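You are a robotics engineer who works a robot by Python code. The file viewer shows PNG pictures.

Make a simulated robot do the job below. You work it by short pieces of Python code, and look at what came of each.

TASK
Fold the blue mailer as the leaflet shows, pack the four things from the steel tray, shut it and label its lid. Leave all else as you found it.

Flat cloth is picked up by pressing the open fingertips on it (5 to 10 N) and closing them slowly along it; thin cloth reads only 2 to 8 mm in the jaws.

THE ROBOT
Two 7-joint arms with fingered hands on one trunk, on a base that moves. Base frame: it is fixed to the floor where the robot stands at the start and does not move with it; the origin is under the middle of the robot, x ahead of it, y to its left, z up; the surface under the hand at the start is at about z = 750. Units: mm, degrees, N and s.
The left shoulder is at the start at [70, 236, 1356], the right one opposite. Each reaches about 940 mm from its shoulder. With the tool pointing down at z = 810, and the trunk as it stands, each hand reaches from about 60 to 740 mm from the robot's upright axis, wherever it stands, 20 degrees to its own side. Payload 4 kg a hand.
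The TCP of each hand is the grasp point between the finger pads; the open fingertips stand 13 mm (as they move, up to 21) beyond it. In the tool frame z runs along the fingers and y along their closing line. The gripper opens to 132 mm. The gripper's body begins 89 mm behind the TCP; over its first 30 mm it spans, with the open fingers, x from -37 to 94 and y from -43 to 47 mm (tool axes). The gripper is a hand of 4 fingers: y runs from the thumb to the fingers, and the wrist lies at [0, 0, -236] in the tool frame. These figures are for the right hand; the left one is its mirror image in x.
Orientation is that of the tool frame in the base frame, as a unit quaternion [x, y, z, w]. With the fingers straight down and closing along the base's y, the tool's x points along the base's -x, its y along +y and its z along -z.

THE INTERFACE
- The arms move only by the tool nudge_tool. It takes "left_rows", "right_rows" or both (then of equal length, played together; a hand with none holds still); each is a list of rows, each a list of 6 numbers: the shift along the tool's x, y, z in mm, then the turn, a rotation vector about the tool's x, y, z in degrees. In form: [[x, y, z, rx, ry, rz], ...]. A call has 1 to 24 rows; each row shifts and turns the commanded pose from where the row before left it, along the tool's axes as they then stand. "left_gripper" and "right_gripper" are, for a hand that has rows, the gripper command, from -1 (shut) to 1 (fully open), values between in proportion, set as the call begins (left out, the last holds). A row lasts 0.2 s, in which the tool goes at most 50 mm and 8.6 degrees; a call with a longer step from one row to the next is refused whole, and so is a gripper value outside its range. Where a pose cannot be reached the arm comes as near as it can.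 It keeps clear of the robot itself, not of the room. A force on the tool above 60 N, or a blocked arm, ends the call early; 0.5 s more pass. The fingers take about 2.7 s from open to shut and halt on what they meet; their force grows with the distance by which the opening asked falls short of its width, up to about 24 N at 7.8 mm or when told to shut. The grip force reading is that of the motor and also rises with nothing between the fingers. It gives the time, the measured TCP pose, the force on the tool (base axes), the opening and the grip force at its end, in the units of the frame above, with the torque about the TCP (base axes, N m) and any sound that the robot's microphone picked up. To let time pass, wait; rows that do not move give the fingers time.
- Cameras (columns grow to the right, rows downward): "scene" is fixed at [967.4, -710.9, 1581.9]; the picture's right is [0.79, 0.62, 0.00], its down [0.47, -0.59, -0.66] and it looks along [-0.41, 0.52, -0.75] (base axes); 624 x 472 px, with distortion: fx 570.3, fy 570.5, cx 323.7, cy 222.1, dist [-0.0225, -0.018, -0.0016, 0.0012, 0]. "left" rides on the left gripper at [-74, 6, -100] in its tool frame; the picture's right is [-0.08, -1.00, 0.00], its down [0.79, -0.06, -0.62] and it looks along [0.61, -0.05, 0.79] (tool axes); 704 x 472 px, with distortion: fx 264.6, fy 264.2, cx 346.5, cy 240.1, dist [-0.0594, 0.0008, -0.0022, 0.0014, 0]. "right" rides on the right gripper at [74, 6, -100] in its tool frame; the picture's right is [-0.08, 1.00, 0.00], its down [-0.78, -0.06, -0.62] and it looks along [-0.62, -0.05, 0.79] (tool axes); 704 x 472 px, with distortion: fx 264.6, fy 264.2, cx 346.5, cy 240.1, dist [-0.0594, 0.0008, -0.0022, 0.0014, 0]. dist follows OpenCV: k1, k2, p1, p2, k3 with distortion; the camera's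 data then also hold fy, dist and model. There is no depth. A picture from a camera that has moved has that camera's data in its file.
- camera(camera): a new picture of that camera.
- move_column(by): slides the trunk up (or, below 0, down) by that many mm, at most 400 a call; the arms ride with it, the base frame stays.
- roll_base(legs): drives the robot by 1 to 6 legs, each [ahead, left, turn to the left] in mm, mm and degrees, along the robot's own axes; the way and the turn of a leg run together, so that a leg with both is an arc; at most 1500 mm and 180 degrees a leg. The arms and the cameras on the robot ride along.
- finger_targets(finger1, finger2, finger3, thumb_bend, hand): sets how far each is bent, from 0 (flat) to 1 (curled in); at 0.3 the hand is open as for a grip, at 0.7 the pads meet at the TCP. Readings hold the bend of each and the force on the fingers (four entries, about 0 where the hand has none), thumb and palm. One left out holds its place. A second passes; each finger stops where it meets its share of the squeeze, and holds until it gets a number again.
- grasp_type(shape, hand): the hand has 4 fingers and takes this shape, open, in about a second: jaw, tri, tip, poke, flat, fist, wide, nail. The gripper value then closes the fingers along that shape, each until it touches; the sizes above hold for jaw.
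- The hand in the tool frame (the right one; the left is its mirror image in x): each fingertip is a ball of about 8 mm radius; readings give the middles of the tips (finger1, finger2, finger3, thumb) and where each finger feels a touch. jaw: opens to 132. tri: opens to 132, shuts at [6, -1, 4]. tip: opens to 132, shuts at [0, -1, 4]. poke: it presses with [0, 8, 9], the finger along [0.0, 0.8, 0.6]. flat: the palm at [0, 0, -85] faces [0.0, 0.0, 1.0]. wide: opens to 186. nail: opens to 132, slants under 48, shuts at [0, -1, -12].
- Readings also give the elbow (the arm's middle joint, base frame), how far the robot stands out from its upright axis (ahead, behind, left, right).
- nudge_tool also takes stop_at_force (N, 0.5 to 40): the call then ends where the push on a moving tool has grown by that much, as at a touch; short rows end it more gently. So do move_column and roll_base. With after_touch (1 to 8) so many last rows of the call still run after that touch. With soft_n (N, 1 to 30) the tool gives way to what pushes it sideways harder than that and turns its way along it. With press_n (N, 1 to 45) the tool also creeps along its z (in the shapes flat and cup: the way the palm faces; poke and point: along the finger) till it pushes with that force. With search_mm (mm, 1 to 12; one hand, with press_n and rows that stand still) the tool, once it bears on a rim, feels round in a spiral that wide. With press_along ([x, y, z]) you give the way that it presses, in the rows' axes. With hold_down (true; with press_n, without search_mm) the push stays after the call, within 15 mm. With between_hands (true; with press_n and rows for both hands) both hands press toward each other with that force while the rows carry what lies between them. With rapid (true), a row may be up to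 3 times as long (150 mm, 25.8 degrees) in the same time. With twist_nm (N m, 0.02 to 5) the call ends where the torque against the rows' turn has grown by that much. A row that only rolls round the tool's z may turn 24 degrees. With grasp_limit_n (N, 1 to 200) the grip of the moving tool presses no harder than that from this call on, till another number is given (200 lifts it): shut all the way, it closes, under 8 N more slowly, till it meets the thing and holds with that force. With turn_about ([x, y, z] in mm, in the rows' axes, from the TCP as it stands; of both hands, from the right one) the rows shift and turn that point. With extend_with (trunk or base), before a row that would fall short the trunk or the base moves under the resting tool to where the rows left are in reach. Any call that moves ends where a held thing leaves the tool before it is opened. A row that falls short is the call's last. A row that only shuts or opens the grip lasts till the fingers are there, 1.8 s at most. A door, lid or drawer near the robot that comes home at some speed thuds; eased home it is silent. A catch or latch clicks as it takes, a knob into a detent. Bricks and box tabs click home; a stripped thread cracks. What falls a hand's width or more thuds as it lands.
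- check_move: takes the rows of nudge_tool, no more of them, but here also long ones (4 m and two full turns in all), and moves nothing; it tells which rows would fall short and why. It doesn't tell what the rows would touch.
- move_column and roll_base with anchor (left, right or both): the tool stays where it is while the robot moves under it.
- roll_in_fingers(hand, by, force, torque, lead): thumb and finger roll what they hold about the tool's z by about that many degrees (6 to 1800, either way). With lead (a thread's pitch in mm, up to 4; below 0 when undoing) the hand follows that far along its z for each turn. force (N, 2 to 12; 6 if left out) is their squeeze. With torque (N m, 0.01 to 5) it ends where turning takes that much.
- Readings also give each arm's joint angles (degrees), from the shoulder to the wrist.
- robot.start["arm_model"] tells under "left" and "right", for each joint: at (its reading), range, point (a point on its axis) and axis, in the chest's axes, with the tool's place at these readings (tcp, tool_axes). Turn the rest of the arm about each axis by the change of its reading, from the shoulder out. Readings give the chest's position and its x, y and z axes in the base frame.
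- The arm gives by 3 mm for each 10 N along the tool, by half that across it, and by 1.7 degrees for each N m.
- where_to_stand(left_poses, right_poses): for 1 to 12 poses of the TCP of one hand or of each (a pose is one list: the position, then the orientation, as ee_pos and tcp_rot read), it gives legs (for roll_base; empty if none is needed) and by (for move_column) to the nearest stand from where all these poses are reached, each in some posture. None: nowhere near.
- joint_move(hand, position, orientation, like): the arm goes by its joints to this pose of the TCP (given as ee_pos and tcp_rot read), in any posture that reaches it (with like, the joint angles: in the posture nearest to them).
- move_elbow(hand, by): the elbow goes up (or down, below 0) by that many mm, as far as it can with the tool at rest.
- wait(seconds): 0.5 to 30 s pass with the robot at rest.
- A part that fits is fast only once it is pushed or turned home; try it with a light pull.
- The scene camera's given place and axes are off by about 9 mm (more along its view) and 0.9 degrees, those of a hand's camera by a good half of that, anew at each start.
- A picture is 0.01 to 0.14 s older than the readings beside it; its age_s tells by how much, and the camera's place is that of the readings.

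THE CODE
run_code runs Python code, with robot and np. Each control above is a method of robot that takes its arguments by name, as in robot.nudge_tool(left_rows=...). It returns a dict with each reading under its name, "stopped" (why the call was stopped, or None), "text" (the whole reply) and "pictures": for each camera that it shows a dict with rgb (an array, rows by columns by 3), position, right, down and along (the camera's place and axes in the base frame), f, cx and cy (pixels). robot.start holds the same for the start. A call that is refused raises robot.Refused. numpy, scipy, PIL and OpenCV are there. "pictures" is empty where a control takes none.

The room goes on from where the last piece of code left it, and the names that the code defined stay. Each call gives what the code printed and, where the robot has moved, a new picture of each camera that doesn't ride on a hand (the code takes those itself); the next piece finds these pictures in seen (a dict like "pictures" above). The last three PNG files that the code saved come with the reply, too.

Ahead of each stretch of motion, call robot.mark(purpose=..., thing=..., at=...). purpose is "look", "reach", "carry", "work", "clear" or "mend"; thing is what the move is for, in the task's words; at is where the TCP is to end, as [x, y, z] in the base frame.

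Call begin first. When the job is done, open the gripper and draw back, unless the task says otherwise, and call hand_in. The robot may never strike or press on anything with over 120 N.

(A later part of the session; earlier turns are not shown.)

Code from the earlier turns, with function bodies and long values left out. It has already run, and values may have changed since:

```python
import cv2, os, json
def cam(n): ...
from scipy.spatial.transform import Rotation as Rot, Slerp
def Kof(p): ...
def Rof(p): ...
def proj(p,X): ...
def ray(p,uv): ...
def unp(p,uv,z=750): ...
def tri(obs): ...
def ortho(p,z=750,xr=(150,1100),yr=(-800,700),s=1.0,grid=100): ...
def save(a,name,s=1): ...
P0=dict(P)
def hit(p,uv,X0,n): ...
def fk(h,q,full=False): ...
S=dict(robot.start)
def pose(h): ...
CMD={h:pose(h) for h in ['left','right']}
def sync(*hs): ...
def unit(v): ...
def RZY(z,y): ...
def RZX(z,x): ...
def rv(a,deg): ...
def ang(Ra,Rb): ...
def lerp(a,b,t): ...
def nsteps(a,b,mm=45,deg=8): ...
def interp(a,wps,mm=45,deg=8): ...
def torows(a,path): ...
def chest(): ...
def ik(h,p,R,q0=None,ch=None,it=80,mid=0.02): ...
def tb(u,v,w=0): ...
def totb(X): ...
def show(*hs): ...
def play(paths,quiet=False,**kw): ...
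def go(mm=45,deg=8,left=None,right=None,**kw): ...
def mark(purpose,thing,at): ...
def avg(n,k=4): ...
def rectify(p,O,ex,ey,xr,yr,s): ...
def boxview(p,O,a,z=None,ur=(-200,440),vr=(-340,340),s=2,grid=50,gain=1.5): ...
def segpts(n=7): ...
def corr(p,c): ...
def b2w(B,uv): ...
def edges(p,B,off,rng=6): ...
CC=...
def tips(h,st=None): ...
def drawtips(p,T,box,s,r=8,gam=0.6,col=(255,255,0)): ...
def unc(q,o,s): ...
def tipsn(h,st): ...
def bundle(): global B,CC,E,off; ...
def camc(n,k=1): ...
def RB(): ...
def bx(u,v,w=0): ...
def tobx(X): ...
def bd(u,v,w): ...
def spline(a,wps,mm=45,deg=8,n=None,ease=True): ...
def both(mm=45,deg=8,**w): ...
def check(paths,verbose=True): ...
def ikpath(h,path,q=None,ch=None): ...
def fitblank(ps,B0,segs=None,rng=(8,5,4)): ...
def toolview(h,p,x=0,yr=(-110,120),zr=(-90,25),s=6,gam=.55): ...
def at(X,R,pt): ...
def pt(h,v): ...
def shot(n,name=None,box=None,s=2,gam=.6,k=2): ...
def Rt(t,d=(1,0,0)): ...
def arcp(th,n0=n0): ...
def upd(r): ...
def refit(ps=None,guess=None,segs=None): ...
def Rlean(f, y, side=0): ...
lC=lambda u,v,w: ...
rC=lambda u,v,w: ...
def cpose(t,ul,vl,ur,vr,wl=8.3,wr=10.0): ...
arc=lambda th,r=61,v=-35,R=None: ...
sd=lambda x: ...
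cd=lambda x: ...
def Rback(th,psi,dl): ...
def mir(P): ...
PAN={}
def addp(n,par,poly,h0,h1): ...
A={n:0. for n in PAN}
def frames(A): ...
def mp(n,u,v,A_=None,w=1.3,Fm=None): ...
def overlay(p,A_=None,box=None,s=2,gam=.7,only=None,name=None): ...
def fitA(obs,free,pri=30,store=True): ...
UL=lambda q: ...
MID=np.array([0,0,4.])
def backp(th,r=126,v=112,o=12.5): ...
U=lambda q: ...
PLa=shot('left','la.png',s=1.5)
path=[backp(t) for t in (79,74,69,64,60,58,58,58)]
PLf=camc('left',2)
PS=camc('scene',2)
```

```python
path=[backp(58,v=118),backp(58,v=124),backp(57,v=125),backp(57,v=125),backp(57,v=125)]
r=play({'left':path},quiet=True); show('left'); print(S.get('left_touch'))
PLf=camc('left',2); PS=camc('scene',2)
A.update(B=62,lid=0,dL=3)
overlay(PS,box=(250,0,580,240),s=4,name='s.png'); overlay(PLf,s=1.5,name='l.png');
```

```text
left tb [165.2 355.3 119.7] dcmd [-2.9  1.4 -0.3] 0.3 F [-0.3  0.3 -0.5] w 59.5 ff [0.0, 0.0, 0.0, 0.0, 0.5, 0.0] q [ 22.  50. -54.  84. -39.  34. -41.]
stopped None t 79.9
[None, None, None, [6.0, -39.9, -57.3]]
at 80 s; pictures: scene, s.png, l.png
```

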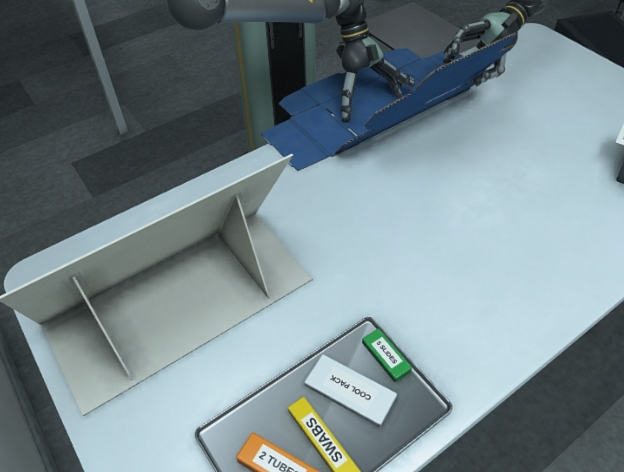

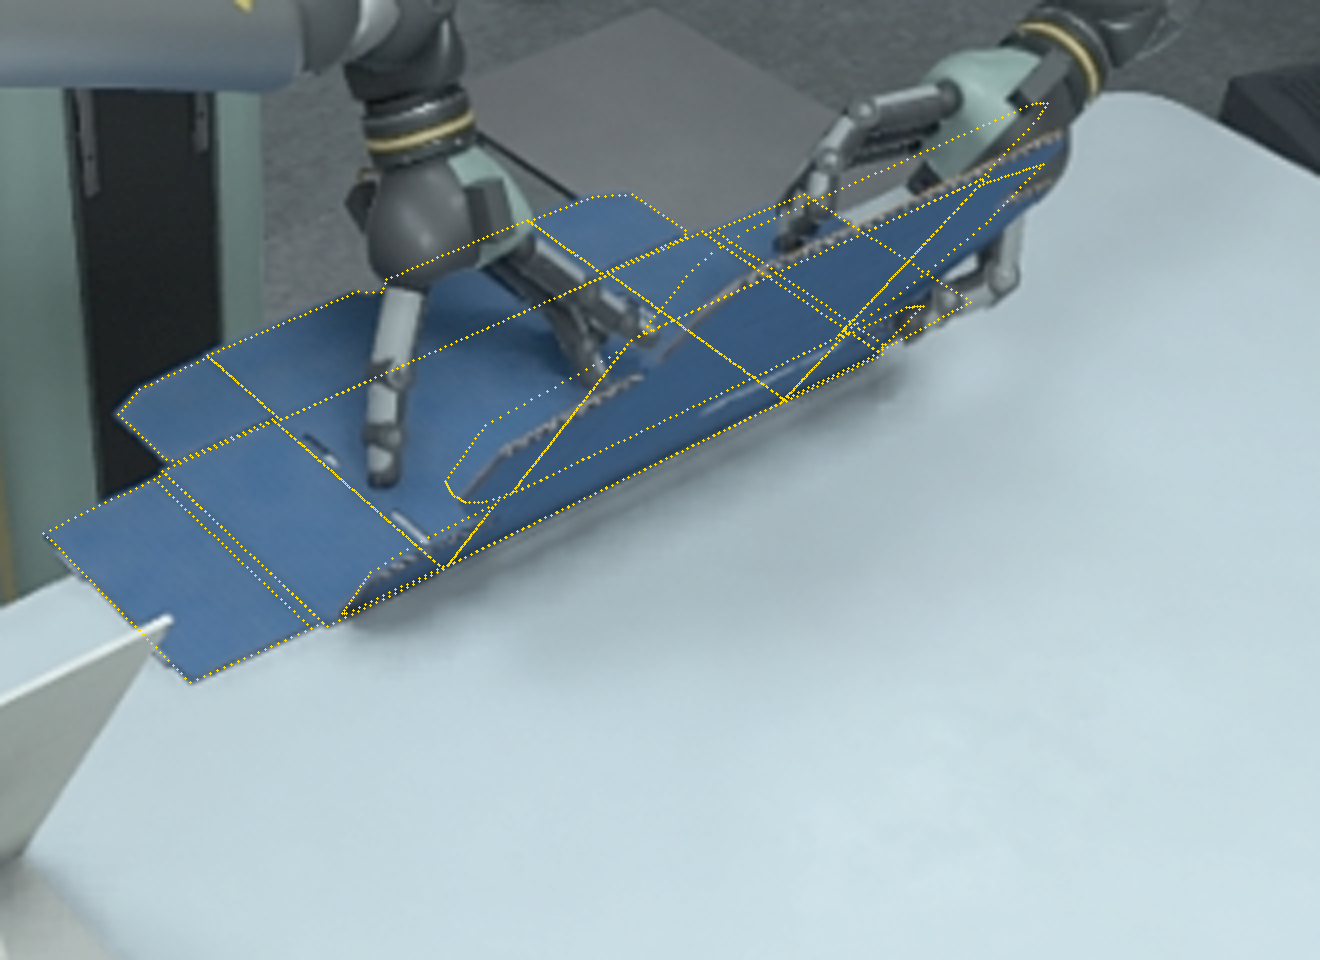

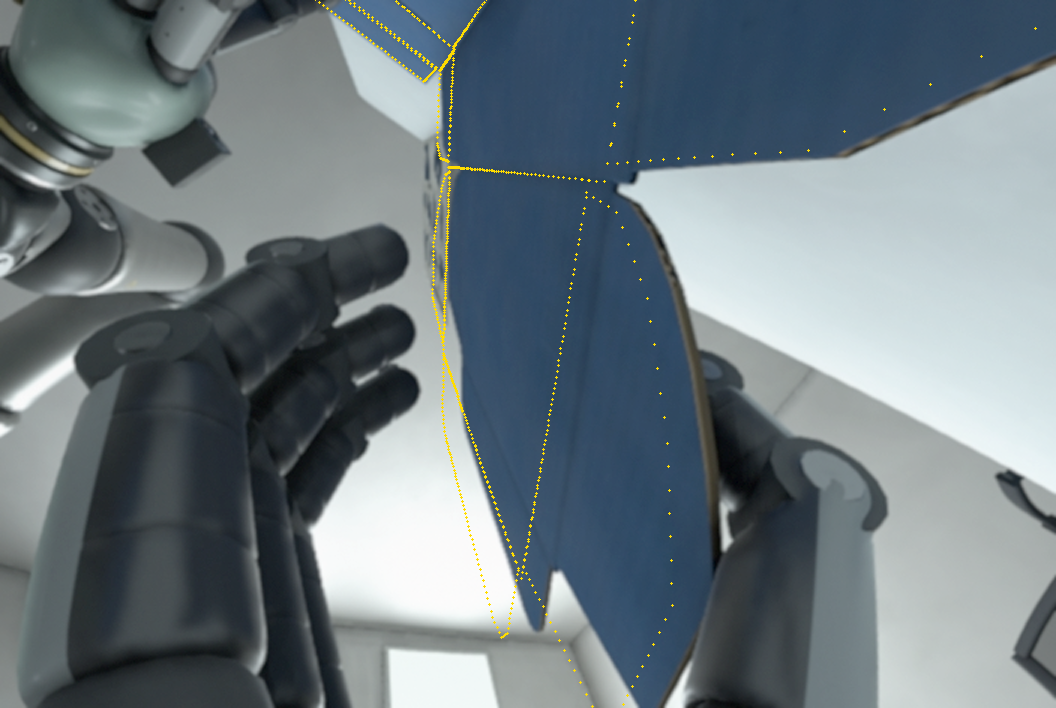

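```python
def digit(tip,sg,slant=None):
    # planar chain in (|y|,z): base, knuckle, distal joint, tip
    y,z=abs(tip[1]) if tip[1]*sg>0 else -abs(tip[1]),tip[2]
    b=np.array([27,-88.]); L1,L2,L3=56,32,23
    if slant is None:
        slant=75 if (z<-6 and y<45) else (np.interp(y,[8,38,74,101],[45,28,-3,-42]))
    d=np.array([y,z])-L3*np.array([-sd(slant),cd(slant)])
    D=min(np.linalg.norm(d-b),L1+L2-.01); e=unit(d-b); a=(L1**2-L2**2+D*D)/(2*D); hh=np.sqrt(max(L1**2-a*a,0))
    k=b+a*e+hh*np.array([e[1],-e[0]])
    return [np.array([tip[0],sg*q[0],q[1]]) for q in (b,k,d,np.array([y,z]))]
def handsph(h,ft=None):
    ft=np.array(ft if ft is not None else S[h+'_fingertips'],float); m=1 if h=='right' else -1; out=[]
    for i,t in enumerate(ft):
        J=digit(t,-1 if i==3 else 1); rr=[13,12,10.5,10] if i==3 else [12,10.5,9,7.5]; nm='th' if i==3 else 'f%d'%(i+1)
        for j in range(3):
            for s in np.linspace(0,1,6 if j==0 else 4)[:-1]: out.append((*(J[j]+(J[j+1]-J[j])*s),rr[j]+(rr[j+1]-rr[j])*s,nm+'PMD'[j]))
        out.append((*J[3],rr[3],nm+'tip'))
    for x in (-13,13):
        for y in (-18,18): out.append((x,y,-112,28,'palm'))
    out+=[(0,0,-140,38,'palm'),(0,0,-175,38,'ring'),(0,0,-236,52,'wrist'),(m*80,6,-104,19,'cam'),(m*60,4,-122,9,'strut'),(m*72,6,-135,8,'cable'),(-m*47,0,-112,15,'box')]
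    return np.array([o[:4] for o in out],float),[o[4] for o in out]
def jawtips(h,op):
    m=1 if h=='right' else -1; y=op/2+8
    return [[m*23,y,5],[0,y,5],[-m*23,y,5],[0,-y-2,4]]
def polydist(P2,poly):
    n=len(poly); d=np.full(len(P2),1e9); ins=np.zeros(len(P2),bool)
    for i in range(n):
        a=poly[i]; b=poly[(i+1)%n]; ab=b-a; t=np.clip(((P2-a)@ab)/(ab@ab),0,1); d=np.minimum(d,np.linalg.norm(P2-a-t[:,None]*ab,axis=1))
        if a[1]!=b[1]: ins^=((a[1]>P2[:,1])!=(b[1]>P2[:,1]))&(P2[:,0]<a[0]+(P2[:,1]-a[1])*ab[0]/ab[1])
    return np.where(ins,0,d)
def clear(h,ps,A_=None,ft=None,thr=8,skip=(),other=None,ret=False):
    sp,nm=handsph(h,ft); W=ps[0]+sp[:,:3]@ps[1].T; Xb=tobx(W); Fm=frames(A_ or A); res={}
    Xt=totb(W); dt=np.hypot(np.minimum(Xt[:,0],0),np.maximum(Xt[:,2],0))+np.minimum(Xt[:,2],0)*(Xt[:,0]>0)-sp[:,3]; res['table']=dt
    for n,(par,poly,h0,ax) in PAN.items():
        if n in skip: continue
        L=(Xb-Fm[n][1])@Fm[n][0]; res[n]=np.hypot(polydist(L[:,:2],poly),L[:,2]-1.3)-1.3-sp[:,3]
    if other is not None:
        s2,n2=handsph(other[0],other[2] if len(other)>2 else None); W2=other[1][0]+s2[:,:3]@other[1][1].T
        res['other']=(np.linalg.norm(W[:,None]-W2[None],axis=2)-s2[None,:,3]).min(1)-sp[:,3]
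    if ret: return res,nm
    return ' '.join(f"{n}:{nm[d.argmin()]}{d.min():+.0f}" for n,d in res.items() if d.min()<thr)
def drawhand(h,p,ps=None,s=2,gam=.6,ft=None):
    ps=ps or pose(h); sp,nm=handsph(h,ft); W=ps[0]+sp[:,:3]@ps[1].T
    im=cv2.resize(((p['rgb']/255.)**gam*255).astype(np.uint8),None,fx=s,fy=s,interpolation=cv2.INTER_CUBIC)
    for X,rr in zip(W,sp[:,3]):
        d=unit(X-p['position']); a=unit(np.cross(d,[0.3,0.2,1])); b=np.cross(d,a); t=np.linspace(0,2*np.pi,30)
        for q in (proj(p,X+rr*(np.cos(t)[:,None]*a+np.sin(t)[:,None]*b))+.5)*s-.5:
            if abs(q).max()<5000: cv2.circle(im,(int(q[0]),int(q[1])),1,(255,255,0),-1)
    return im
save(drawhand('right',PLf,s=3)[:900,:1500],'h1.png'); save(drawhand('left',PLf),'h2.png'); save(drawhand('right',PS,s=5)[:700,1400:2300],'h3.png')
```

```text
at 80 s; pictures: h1.png, h2.png, h3.png
```

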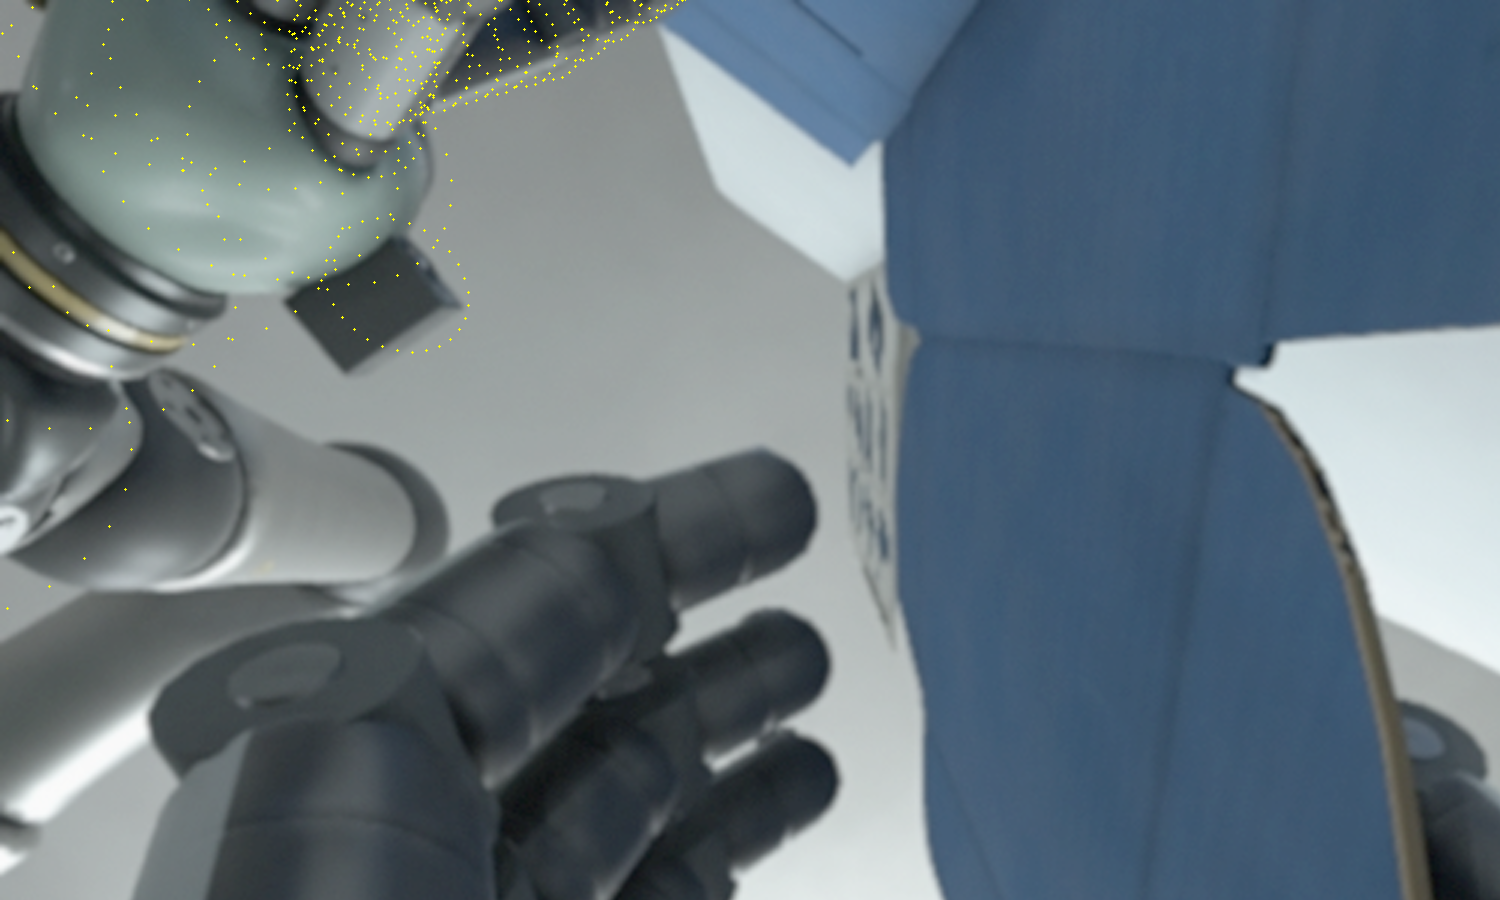

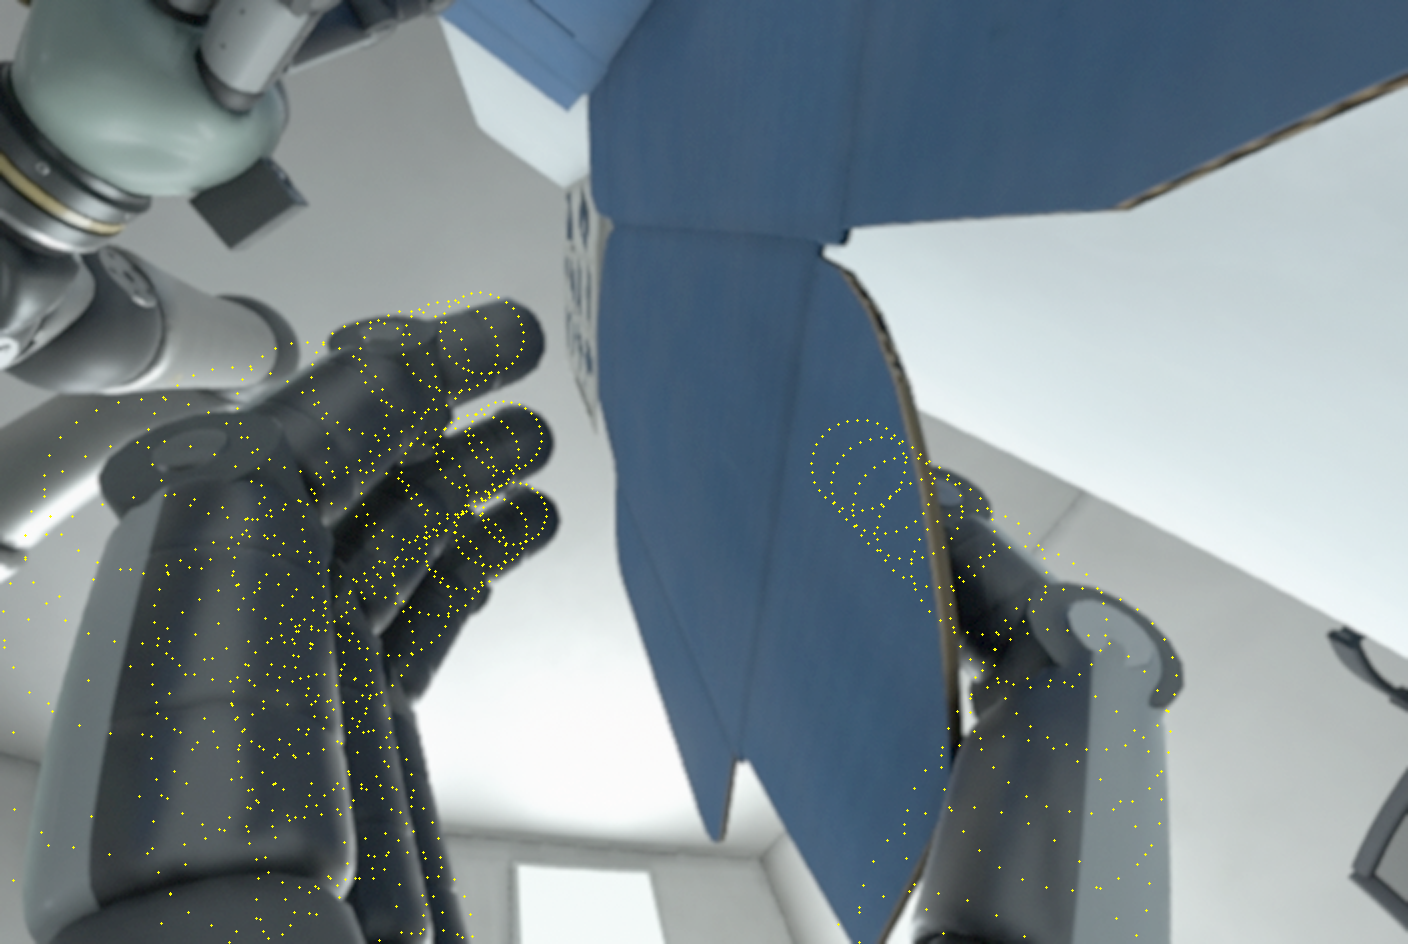

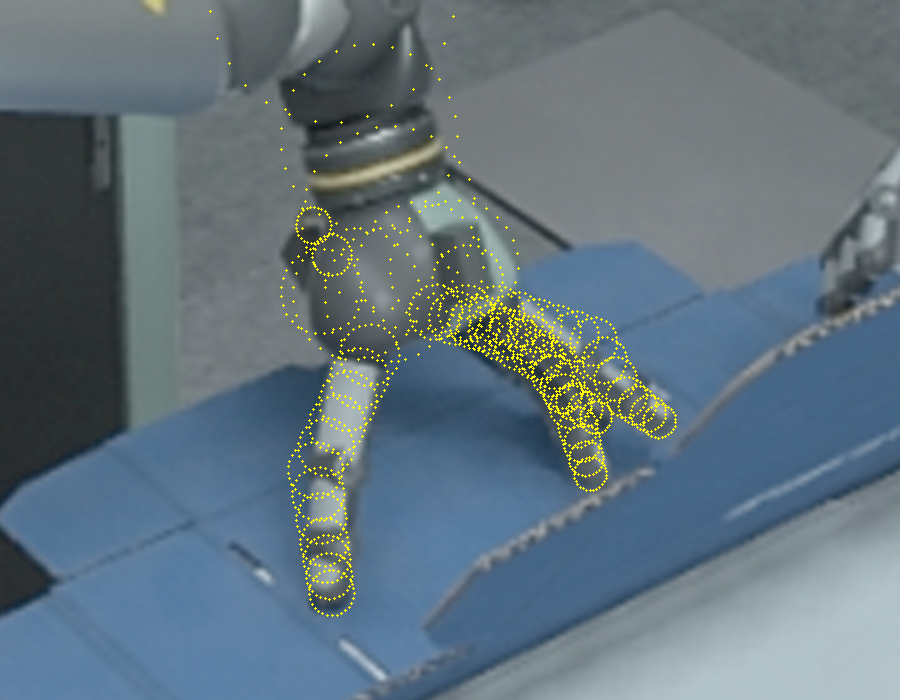

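```python
def intool(h,p,px,x):
    P_,R_=pose(h); X=hit(p,px,P_+R_[:,0]*x,R_[:,0]); return R_.T@(X-P_)
print(intool('left',PLf,unc((190,452),(0,0),2),-33),intool('left',PLf,unc((385,332),(0,0),2),-31),intool('left',PLf,unc((1112,625),(0,0),2),-11),digit(np.array([0,37,5.]),1),digit(np.array([0,-39,3.5]),-1))
def digit(tip,sg,slant=None):
    y,z=tip[1]*sg,tip[2]
    b=np.array([27,-88.]); L1,L2,L3=(56,32,23) if sg<0 else (57,29,22)
    if slant is None:
        slant=75 if (z<-6 and y<45) else (np.interp(y,[8,38,74,101],[45,28,-3,-42]) if sg<0 else np.interp(y,[8,38,74,101],[48,32,-8,-44]))
    d=np.array([y,z])-L3*np.array([-sd(slant),cd(slant)])
    D=min(np.linalg.norm(d-b),L1+L2-.01); e=unit(d-b); a=(L1**2-L2**2+D*D)/(2*D); hh=np.sqrt(max(L1**2-a*a,0))
    k=b+a*e+hh*np.array([e[1],-e[0]])
    return [np.array([tip[0],sg*q[0],q[1]]) for q in (b,k,d,np.array([y,z]))]
print(digit(np.array([0,37,5.]),1))
def touch(h,ps,n,A_,pans,ft=None,gap=0):
    # slide the pose along n (box axes) till it just touches the panels
    nn=bd(*unit(n)); ps=(ps[0]+nn*25,ps[1])
    for _ in range(12):
        res,nm=clear(h,ps,A_,ft,ret=True); d=min(res[k].min() for k in pans)-gap
        if abs(d)<.05: break
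        ps=(ps[0]-nn*d,ps[1])
    return ps
KN=np.array([0,60,-41.])
def kn(th,r=None,v=70,gap=0):
    r=r or np.interp(th,[45,100,160],[165,140,112]); roll=np.interp(th,[40,90,165],[52,90,158]); dl=np.interp(th,[45,100,160],[22,22,14])
    R=Rback(roll,np.interp(th,[45,100,160],[4,0,0]),dl); A_=dict(A,B=th-2,lid=4)
    ps=at(bx(79+r*cd(th)+11*sd(th),v,1.5+r*sd(th)-11*cd(th)),R,KN)
    return touch('left',ps,(sd(th),0,-cd(th)),A_,['lid','B','dL','eBL'],gap=gap),A_
def Rside(lean,y=(1,0,0),f=0): return Rlean(f,y,lean)
RH2=Rside(25); ftR=[[23,101,-11],[0,52,5],[-23,101,-11],[0,-54,4]]
hold2=at(bx(18,-262,11.5),RH2,MID)
for th in range(45,170,10):
    ps,A_=kn(th); print(th,clear('left',ps,A_,thr=15),'| R',clear('right',hold2,A_,ftR,thr=15,skip=('iR',)))
```

```text
[-33.   49.3 -49.5] [-31.   46.2 -13.9] [-11.  -62.  -46.5] [array([  0.,  27., -88.]), array([  0. ,  61.8, -44.1]), array([  0. ,  48. , -15.2]), array([ 0., 37.,  5.])] [array([  0., -27., -88.]), array([  0. , -63.7, -45.7]), array([  0. , -49.5, -17. ]), array([  0. , -39. ,   3.5])]
[array([  0.,  27., -88.]), array([  0. ,  58.9, -40.8]), array([  0. ,  48.8, -13.5]), array([ 0., 37.,  5.])]
45 lid:f3M+0 dL:palm+2 | R table:thtip+2
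55 lid:f3M+0 dL:palm+6 | R table:thtip+2
65 lid:f3M+0 dL:palm+10 | R table:thtip+2
75 lid:f3M+0 | R table:thtip+2
85 lid:f1M+0 | R table:thtip+2
95 lid:f1M+0 | R table:thtip+2
105 lid:f1M+0 | R table:thtip+2
115 lid:f1M+0 | R table:thtip+2
125 B:f1D+14 lid:f1M+0 | R table:thtip+2
135 B:f1D+11 lid:f1M+0 | R table:thtip+2
145 B:f1M+8 lid:f1M+0 | R table:thtip+2
155 B:f1M+5 lid:f1M+0 | R table:thtip+2
165 B:f1M+4 lid:f1M+0 | R table:thtip+2
at 80 s; pictures: none, as the robot has not moved
```

```python
p0=corr(P0['right'],CC['right']); P_=np.array(robot.start['right_ee_pos']); R_=Rot.from_quat(robot.start['right_tcp_rot']).as_matrix()
f_=lambda px,x: R_.T@(hit(p0,unc(px,(0,0),2),P_+R_[:,0]*x,R_[:,0])-P_)
print('open f1 kn',f_((1110,492),34),'dj',f_((1063,375),32),' th kn',f_((335,622),12),'dj',f_((353,508),10))
print('flat f1 kn',f_((1160,508),34),'dj',f_((1187,401),32))
print('nail f2 dj',f_((918,495),9),' th kn',f_((312,627),12),'dj',f_((447,510),10))
```

```text
open f1 kn [ 34.   56.3 -51.3] dj [ 32.   69.1 -18.1]  th kn [ 12.  -55.9 -48.3] dj [ 10.  -70.5 -16.4]
flat f1 kn [ 34.   60.4 -54.7] dj [ 32.   84.1 -28.6]
nail f2 dj [  9.   47.  -21.1]  th kn [ 12.  -59.6 -49.3] dj [ 10.  -48.1 -18.7]
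at 80 s; pictures: none, as the robot has not moved
```

```python
def digit(tip,sg,slant=None):
    y,z=tip[1]*sg,tip[2]
    b,(L1,L2,L3)=(np.array([24,-92.]),(56,34,22)) if sg<0 else (np.array([23,-96.]),(55,35.3,22.5))
    if slant is None:
        slant=(73 if sg<0 else 66) if (z<-6 and y<45) else (np.interp(y,[8,39,76,101],[48,28,-14,-42]) if sg<0 else np.interp(y,[8,37,74,101],[48,26,-12,-43]))
    d=np.array([y,z])-L3*np.array([-sd(slant),cd(slant)])
    D=min(np.linalg.norm(d-b),L1+L2-.01); e=unit(d-b); a=(L1**2-L2**2+D*D)/(2*D); hh=np.sqrt(max(L1**2-a*a,0))
    k=b+a*e+hh*np.array([e[1],-e[0]])
    return [np.array([tip[0],sg*q[0],q[1]]) for q in (b,k,d,np.array([y,z]))]
ftL=jawtips('left',90); KN=np.array([0,57,-14.])
def kn(th,r=None,v=50,gap=0):
    r=r or np.interp(th,[45,100,160],[170,140,112]); roll=np.interp(th,[40,90,165],[52,90,160]); dl=np.interp(th,[45,100,160],[20,20,14])
    R=Rback(roll,np.interp(th,[45,100,160],[0,-3,0]),dl); A_=dict(A,B=th-2,lid=4)
    ps=at(bx(79+r*cd(th)+11*sd(th),v,1.5+r*sd(th)-11*cd(th)),R,KN)
    return touch('left',ps,(sd(th),0,-cd(th)),A_,['lid','B','dL','eBL'],ftL,gap=gap),A_
for th in range(45,170,10):
    ps,A_=kn(th); print(th,clear('left',ps,A_,ftL,thr=22),'| R',clear('right',hold2,A_,ftR,thr=15,skip=('iR',)))
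sync()
A45=dict(A,B=42,lid=0)
k0=kn(45,gap=14)[0]
a=CMD['left']; b=CMD['right']
w1=backp(44,v=126); w2=backp(44,r=135,v=205); w3=(k0[0]+bd(0,165,0),k0[1])
pl=spline(a,[w1,w2,w3,k0],mm=35)
pr=[(b[0]+[0,0,10],b[1])]; pr+=spline(pr[0],[at(bx(-5,-150,50),lerp(b,hold2,.5)[1],MID),at(bx(18,-262,26),RH2,MID)],n=len(pl)-1)
for i,ps in enumerate(pl): print(i,clear('left',ps,A45,ftL,thr=10),'|',clear('right',pr[i],A45,thr=10))
check({'left':pl,'right':pr}); check({'left':pl+[kn(t)[0] for t in range(45,166,8)]})
```

```text
45 lid:f3M+0 tuck:f3P+21 dL:palm+8 | R table:thtip+2
55 lid:f3M+0 dL:palm+12 | R table:thtip+2
65 lid:f3M+0 dL:f1P+12 | R table:thtip+2
75 lid:f3M+0 dL:f1P+11 | R table:thtip+2
85 lid:f1M+0 dL:f1P+11 | R table:thtip+2
95 lid:f1D+0 dL:f1P+13 | R table:thtip+2
105 lid:f1D+0 dL:f1P+16 | R table:thtip+2
115 B:f1tip+20 lid:f1D+0 dL:f1M+17 | R table:thtip+2
125 B:f1tip+15 lid:f1D+0 dL:f1M+18 | R table:thtip+2
135 B:f1tip+12 lid:f1D+0 dL:f1M+20 | R table:thtip+2
145 B:f1tip+8 lid:f1D+0 dL:f1M+20 | R table:thtip+2
155 B:f1tip+5 lid:f1D+0 dL:f1M+21 | R table:thtip+2
165 B:f1tip+3 lid:f1tip+0 | R table:thtip+2
0 lid:thtip+3 dL:thM-11 | base:thtip+8
1 dL:thP-1 | 
2 dL:thP+7 | 
3  | 
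4  | 
5  | 
6  | 
7 dL:f2tip+8 | 
8 dL:f3tip+5 | 
9  | 
10  | 
11  | 
12  | 
13  | 
14 dL:f3M+10 | 
15 lid:f3M+7 dL:f3M+7 | 
16 lid:f3M+2 dL:palm+9 | 
17 rows: left hand would fall short: row 9, 10, 11 (row 9: the arm is stretched; short by 7.0 mm and 1.0 degrees; the last pose is in reach with the trunk moved by -100.0 mm; with extend_with the robot looks for a place from which the rows are in reach)
left fingertips at the last pose, as now bent (base frame): [[610.0, 199.0, 810.0], [621.0, 190.0, 828.0], [630.0, 180.0, 846.0], [687.0, 187.0, 789.0]]
right fingertips at the last pose, as now bent (base frame): [[426.0, -52.0, 794.0], [396.0, -59.0, 769.0], [415.0, -93.0, 774.0], [250.0, -22.0, 771.0]]
33 rows: left hand would fall short: row 7, 8, 9, 10, 11, 12 (row 7: the arm is stretched; short by 9.0 mm and 1.0 degrees; another posture of the arm reaches the last pose; with extend_with the robot looks for a place from which the rows are in reach)
left fingertips at the last pose, as now bent (base frame): [[387.0, 246.0, 797.0], [366.0, 249.0, 806.0], [344.0, 253.0, 813.0], [387.0, 226.0, 876.0]]
at 80 s; pictures: scene
```

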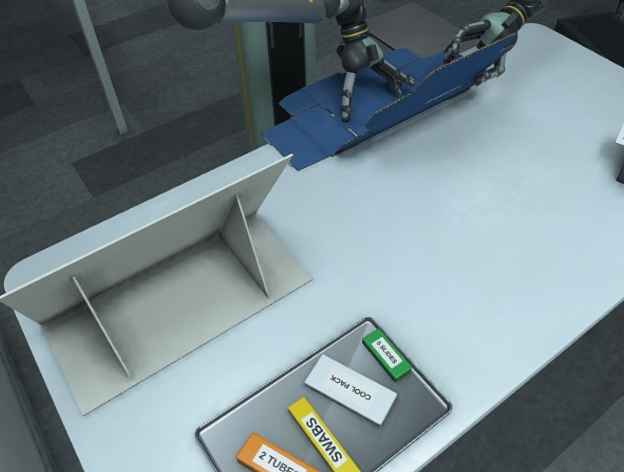

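```python
w2=backp(44,r=135,v=208)
pl=spline(a,[backp(50,v=126),backp(43,v=135),w2],mm=12)
pr=[(b[0]+[0,0,10],b[1])]; pr+=spline(pr[0],[at(bx(-5,-150,50),lerp(b,hold2,.5)[1],MID),at(bx(17,-262,26),RH2,MID)])
n=max(len(pl),len(pr)); pl=spline(a,[backp(50,v=126),backp(43,v=135),w2],n=n)
pr=[b]*3+pr
mark('reach','back wall of the mailer',w2[0])
r=play({'left':pl,'right':pr},right_gripper=0.21,left_gripper=0.36,quiet=True); show()
print(tobx(tips('right')),S['left_fingertips'])
PLf=camc('left',2); PS=camc('scene',2); PR=camc('right',2)
A.update(B=42,lid=0,dL=3)
overlay(PS,box=(250,0,580,240),s=4,name='s.png'); overlay(PLf,s=1.5,name='l.png');
```

```text
left tb [181.9 354.2 112.9] dcmd [0. 0. 0.] 0.0 F [ 0.3  0.3 -0.2] w 88.6 ff [0.0, 0.1, 0.1, 0.1, 0.4, 0.0] q [ 24.  47. -53.  80. -41.  36. -37.]
right tb [ 45.9 200.6  16.2] dcmd [0. 0. 0.] 0.0 F [0.7 0.1 0.2] w 64.6 ff [0.0, 0.0, 0.1, 0.0, 0.1, 0.0] q [ 37.  22. -96. 106. -55. -81.  60.]
stopped stopped in row 5 (right hand): the held thing left the tool; the commanded pose is now the measured one t 82.2
[[-21.4  65.1  13.2]
 [  4.1   1.4  13.6]
 [ 19.6  66.   33.5]
 [  2.3 -74.2  20.2]] [[-23.3, 51.9, 5.8], [0.5, 53.1, 4.3], [23.7, 52.0, 5.5], [-0.4, -54.4, 2.7]]
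at 82 s; pictures: scene, s.png, l.png
```

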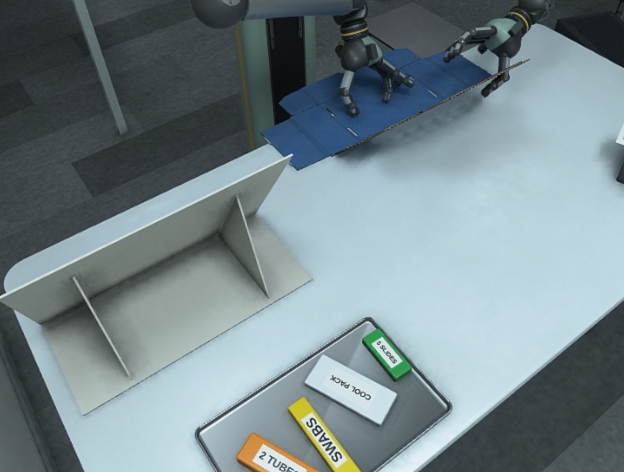

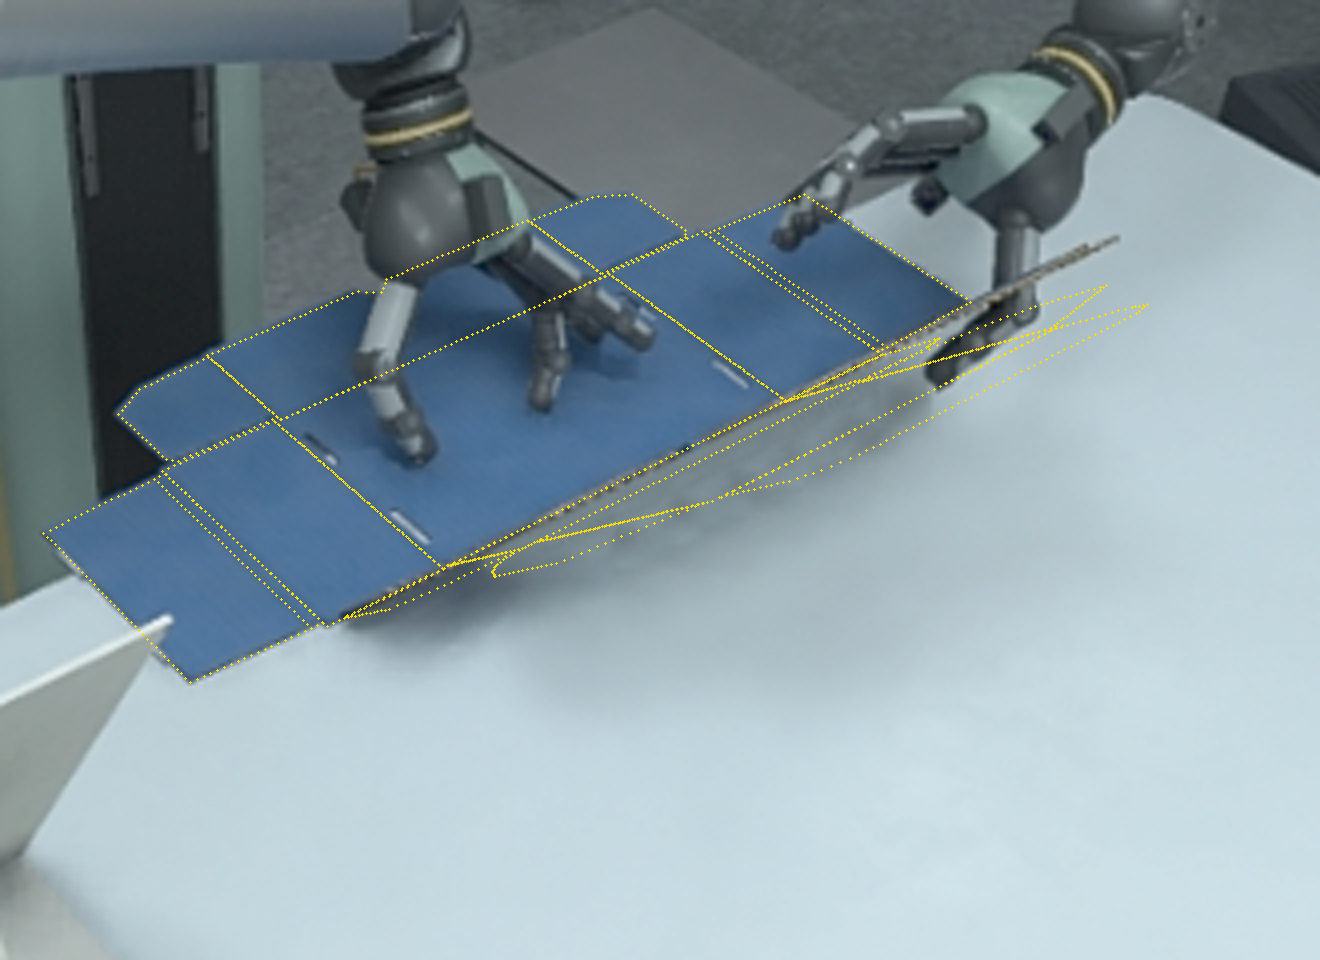

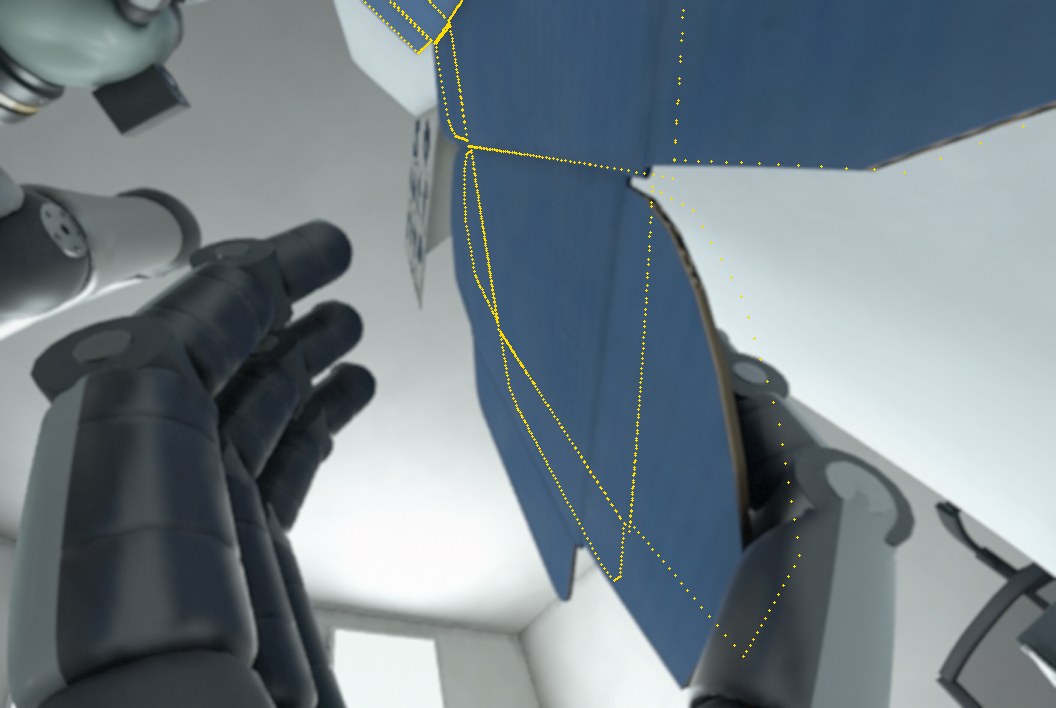

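```python
sync(); a=CMD['left']; b=CMD['right']
TL=np.array([0,-54,3.5])
w2=backp(36,r=138,v=208)
pl=spline(a,[backp(40,v=128),backp(35,r=132,v=150),w2],mm=12)
pr=[(b[0]+[0,0,12],b[1])]; pr+=spline(pr[0],[at(bx(-5,-150,50),lerp(b,hold2,.5)[1],MID),at(bx(17,-262,26),RH2,MID)])
print(len(pl),len(pr),[clear('left',x,dict(A,B=36),thr=8) for x in pl])
r=play({'left':pl,'right':pr},right_gripper=0.21,quiet=True); show()
print(tobx(tips('right')),S['left_fingertips'])
PLf=camc('left',2); PS=camc('scene',2); PR=camc('right',2)
A.update(B=40,lid=0,dL=3)
overlay(PS,box=(250,0,580,240),s=4,name='s.png'); overlay(PLf,s=1.5,name='l.png');
```

```text
9 14 ['lid:thtip+2 dL:thD-11', 'lid:thtip+5 dL:thM-11', 'dL:thM-4', 'dL:thD+2', 'dL:thD+5', 'dL:thD+7', '', '', '']
left tb [209.4 430.8 114.3] dcmd [-1.2  0.2 -0.5] 0.2 F [-0.3  0.5 -0.7] w 88.7 ff [0.1, 0.0, 0.0, 0.0, 0.0, 0.1] q [ 30.  48. -55.  65. -50.  48. -29.]
right tb [ 54.  -25.5  28.2] dcmd [-2.6  0.5 -1.6] 0.3 F [-0.1 -0.9 -1.1] w 81.3 ff [0.0, 0.0, 0.0, 0.1, 0.1, 0.0] q [ 16.  64. -53. 104. -51.  -9. 108.]
stopped None t 87.0
[[ 117.  -248.2   50.2]
 [  62.6 -261.3   23.9]
 [ 117.  -288.9   29.5]
 [ -34.8 -261.4   24.7]] [[-23.3, 51.9, 5.8], [0.5, 53.1, 4.3], [23.7, 52.0, 5.5], [-0.4, -54.7, 3.8]]
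at 87 s; pictures: scene, s.png, l.png
```

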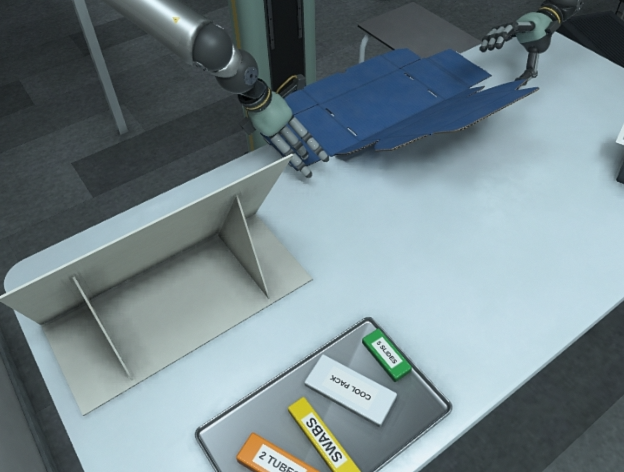

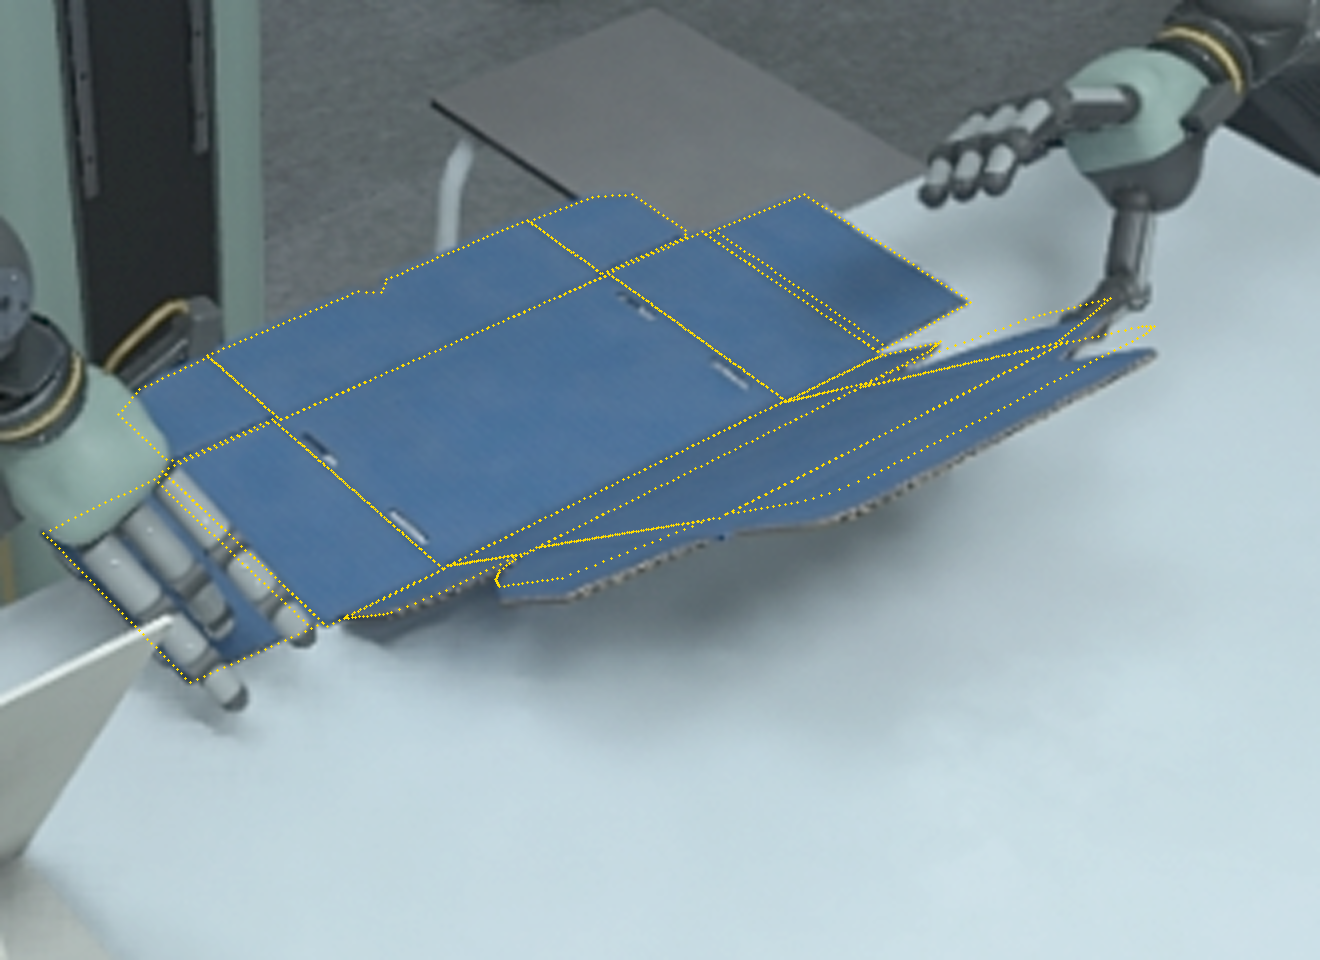

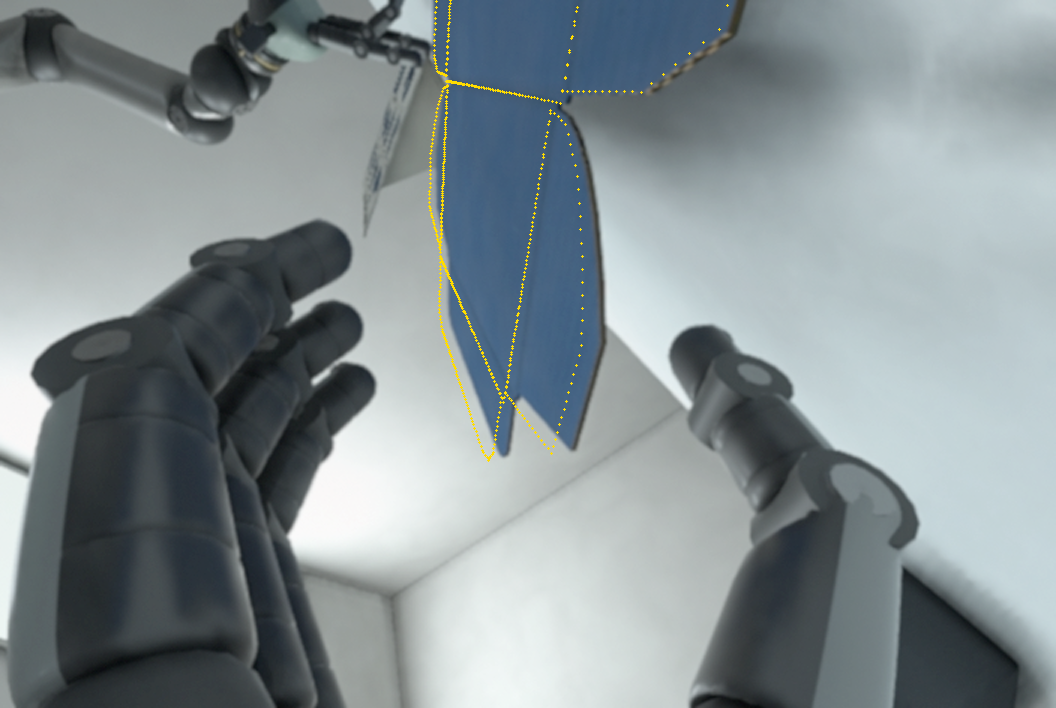

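```python
A.update(B=38,lid=-1,dL=1)
mark('work','blue mailer',hold2[0])
r=go(right=[at(bx(18,-262,8),RH2,MID)],mm=4,stop_at_force=6,quiet=True)
dn=[float(x) for x in RH2.T@[0,0,-1]]
r=play({'right':[CMD['right']]*4},press_n=22,press_along=dn,hold_down=True,quiet=True); sync('right'); show('right'); print(tobx(tips('right')),S.get('right_touch'))
def kn(th,r=None,v=50,gap=0):
    r=r or np.interp(th,[38,100,160],[178,140,112]); roll=np.interp(th,[38,90,165],[50,90,160]); dl=np.interp(th,[38,100,160],[18,20,14])
    R=Rback(roll,np.interp(th,[38,100,160],[3,-3,0]),dl); A_=dict(A,B=th-2*(th>45),lid=4*(th>45))
    ps=at(bx(79+r*cd(th)+11*sd(th),v,1.5+r*sd(th)-11*cd(th)),R,KN)
    return touch('left',ps,(sd(th),0,-cd(th)),A_,['lid','B','dL','eBL'],ftL,gap=gap),A_
k0=kn(38,gap=8)[0]; a=CMD['left']
Rw=Rback(46,14,16); kp=tobx(k0[0]+k0[1]@KN)
w3=at(bx(kp[0]-4,228,kp[2]-3),Rw,KN); w4=at(bx(kp[0],140,kp[2]-2),Rback(48,8,17),KN)
pl=spline(a,[w3,w4,k0],mm=30)
for i,ps in enumerate(pl): print(i,clear('left',ps,A,ftL,thr=14))
arcB=[kn(t)[0] for t in (42,48,55,62,69,76,83,90,97,104,111,118,125,132,139,146,152,157,161)]
check({'left':pl}); check({'left':pl+arcB})
```

```text
right tb [ 54.9 -26.4  17.8] dcmd [0. 0. 0.] 0.0 F [-0.4 -3.3 23.7] w 78.3 ff [0.0, 10.3, 0.1, 0.1, 12.6, 0.0] q [ 15.  62. -54. 101. -51.  -8. 106.]
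stopped None t 89.5
[[ 117.9 -249.4   39.8]
 [  61.8 -262.2   12.9]
 [ 117.9 -289.9   18.8]
 [ -35.7 -263.4   14.4]] [None, [-4.7, 48.5, 14.0], None, [-6.0, -57.8, 13.4]]
0 
1 
2 dL:f3tip+8
3 table:thtip+7
4 table:thtip-1
5 table:thtip-5
6 table:thtip-6
7 table:thtip-5
8 table:thtip-5
9 table:thtip-4
10 table:thtip-3 dL:f3M+7
11 table:thtip-2 dL:f3M+7
12 table:thtip-1 dL:f3M+7
13 table:thtip+0 lid:f3M+8 dL:f3M+6
14 table:thtip+1 lid:f3M+6 dL:f3P+10
15 table:thtip+2 lid:f3M+6 dL:palm+10
16 rows: left hand would fall short: row 4, 5, 6 (row 4: the arm is stretched; short by 6.0 mm and 0.0 degrees; the last pose is in reach with the trunk moved by -150.0 mm; with extend_with the robot looks for a place from which the rows are in reach)
left fingertips at the last pose, as now bent (base frame): [[607.0, 196.0, 808.0], [619.0, 188.0, 826.0], [633.0, 179.0, 842.0], [707.0, 191.0, 762.0]]
35 rows: left hand would fall short: row 3, 4, 5, 6, 7, 8, 9, 10, 11 (row 3: the arm is stretched; short by 6.0 mm and 0.0 degrees; another posture of the arm reaches the last pose; with extend_with the robot looks for a place from which the rows are in reach)
left fingertips at the last pose, as now bent (base frame): [[383.0, 251.0, 792.0], [362.0, 255.0, 801.0], [341.0, 258.0, 811.0], [399.0, 221.0, 896.0]]
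at 90 s; pictures: scene
```

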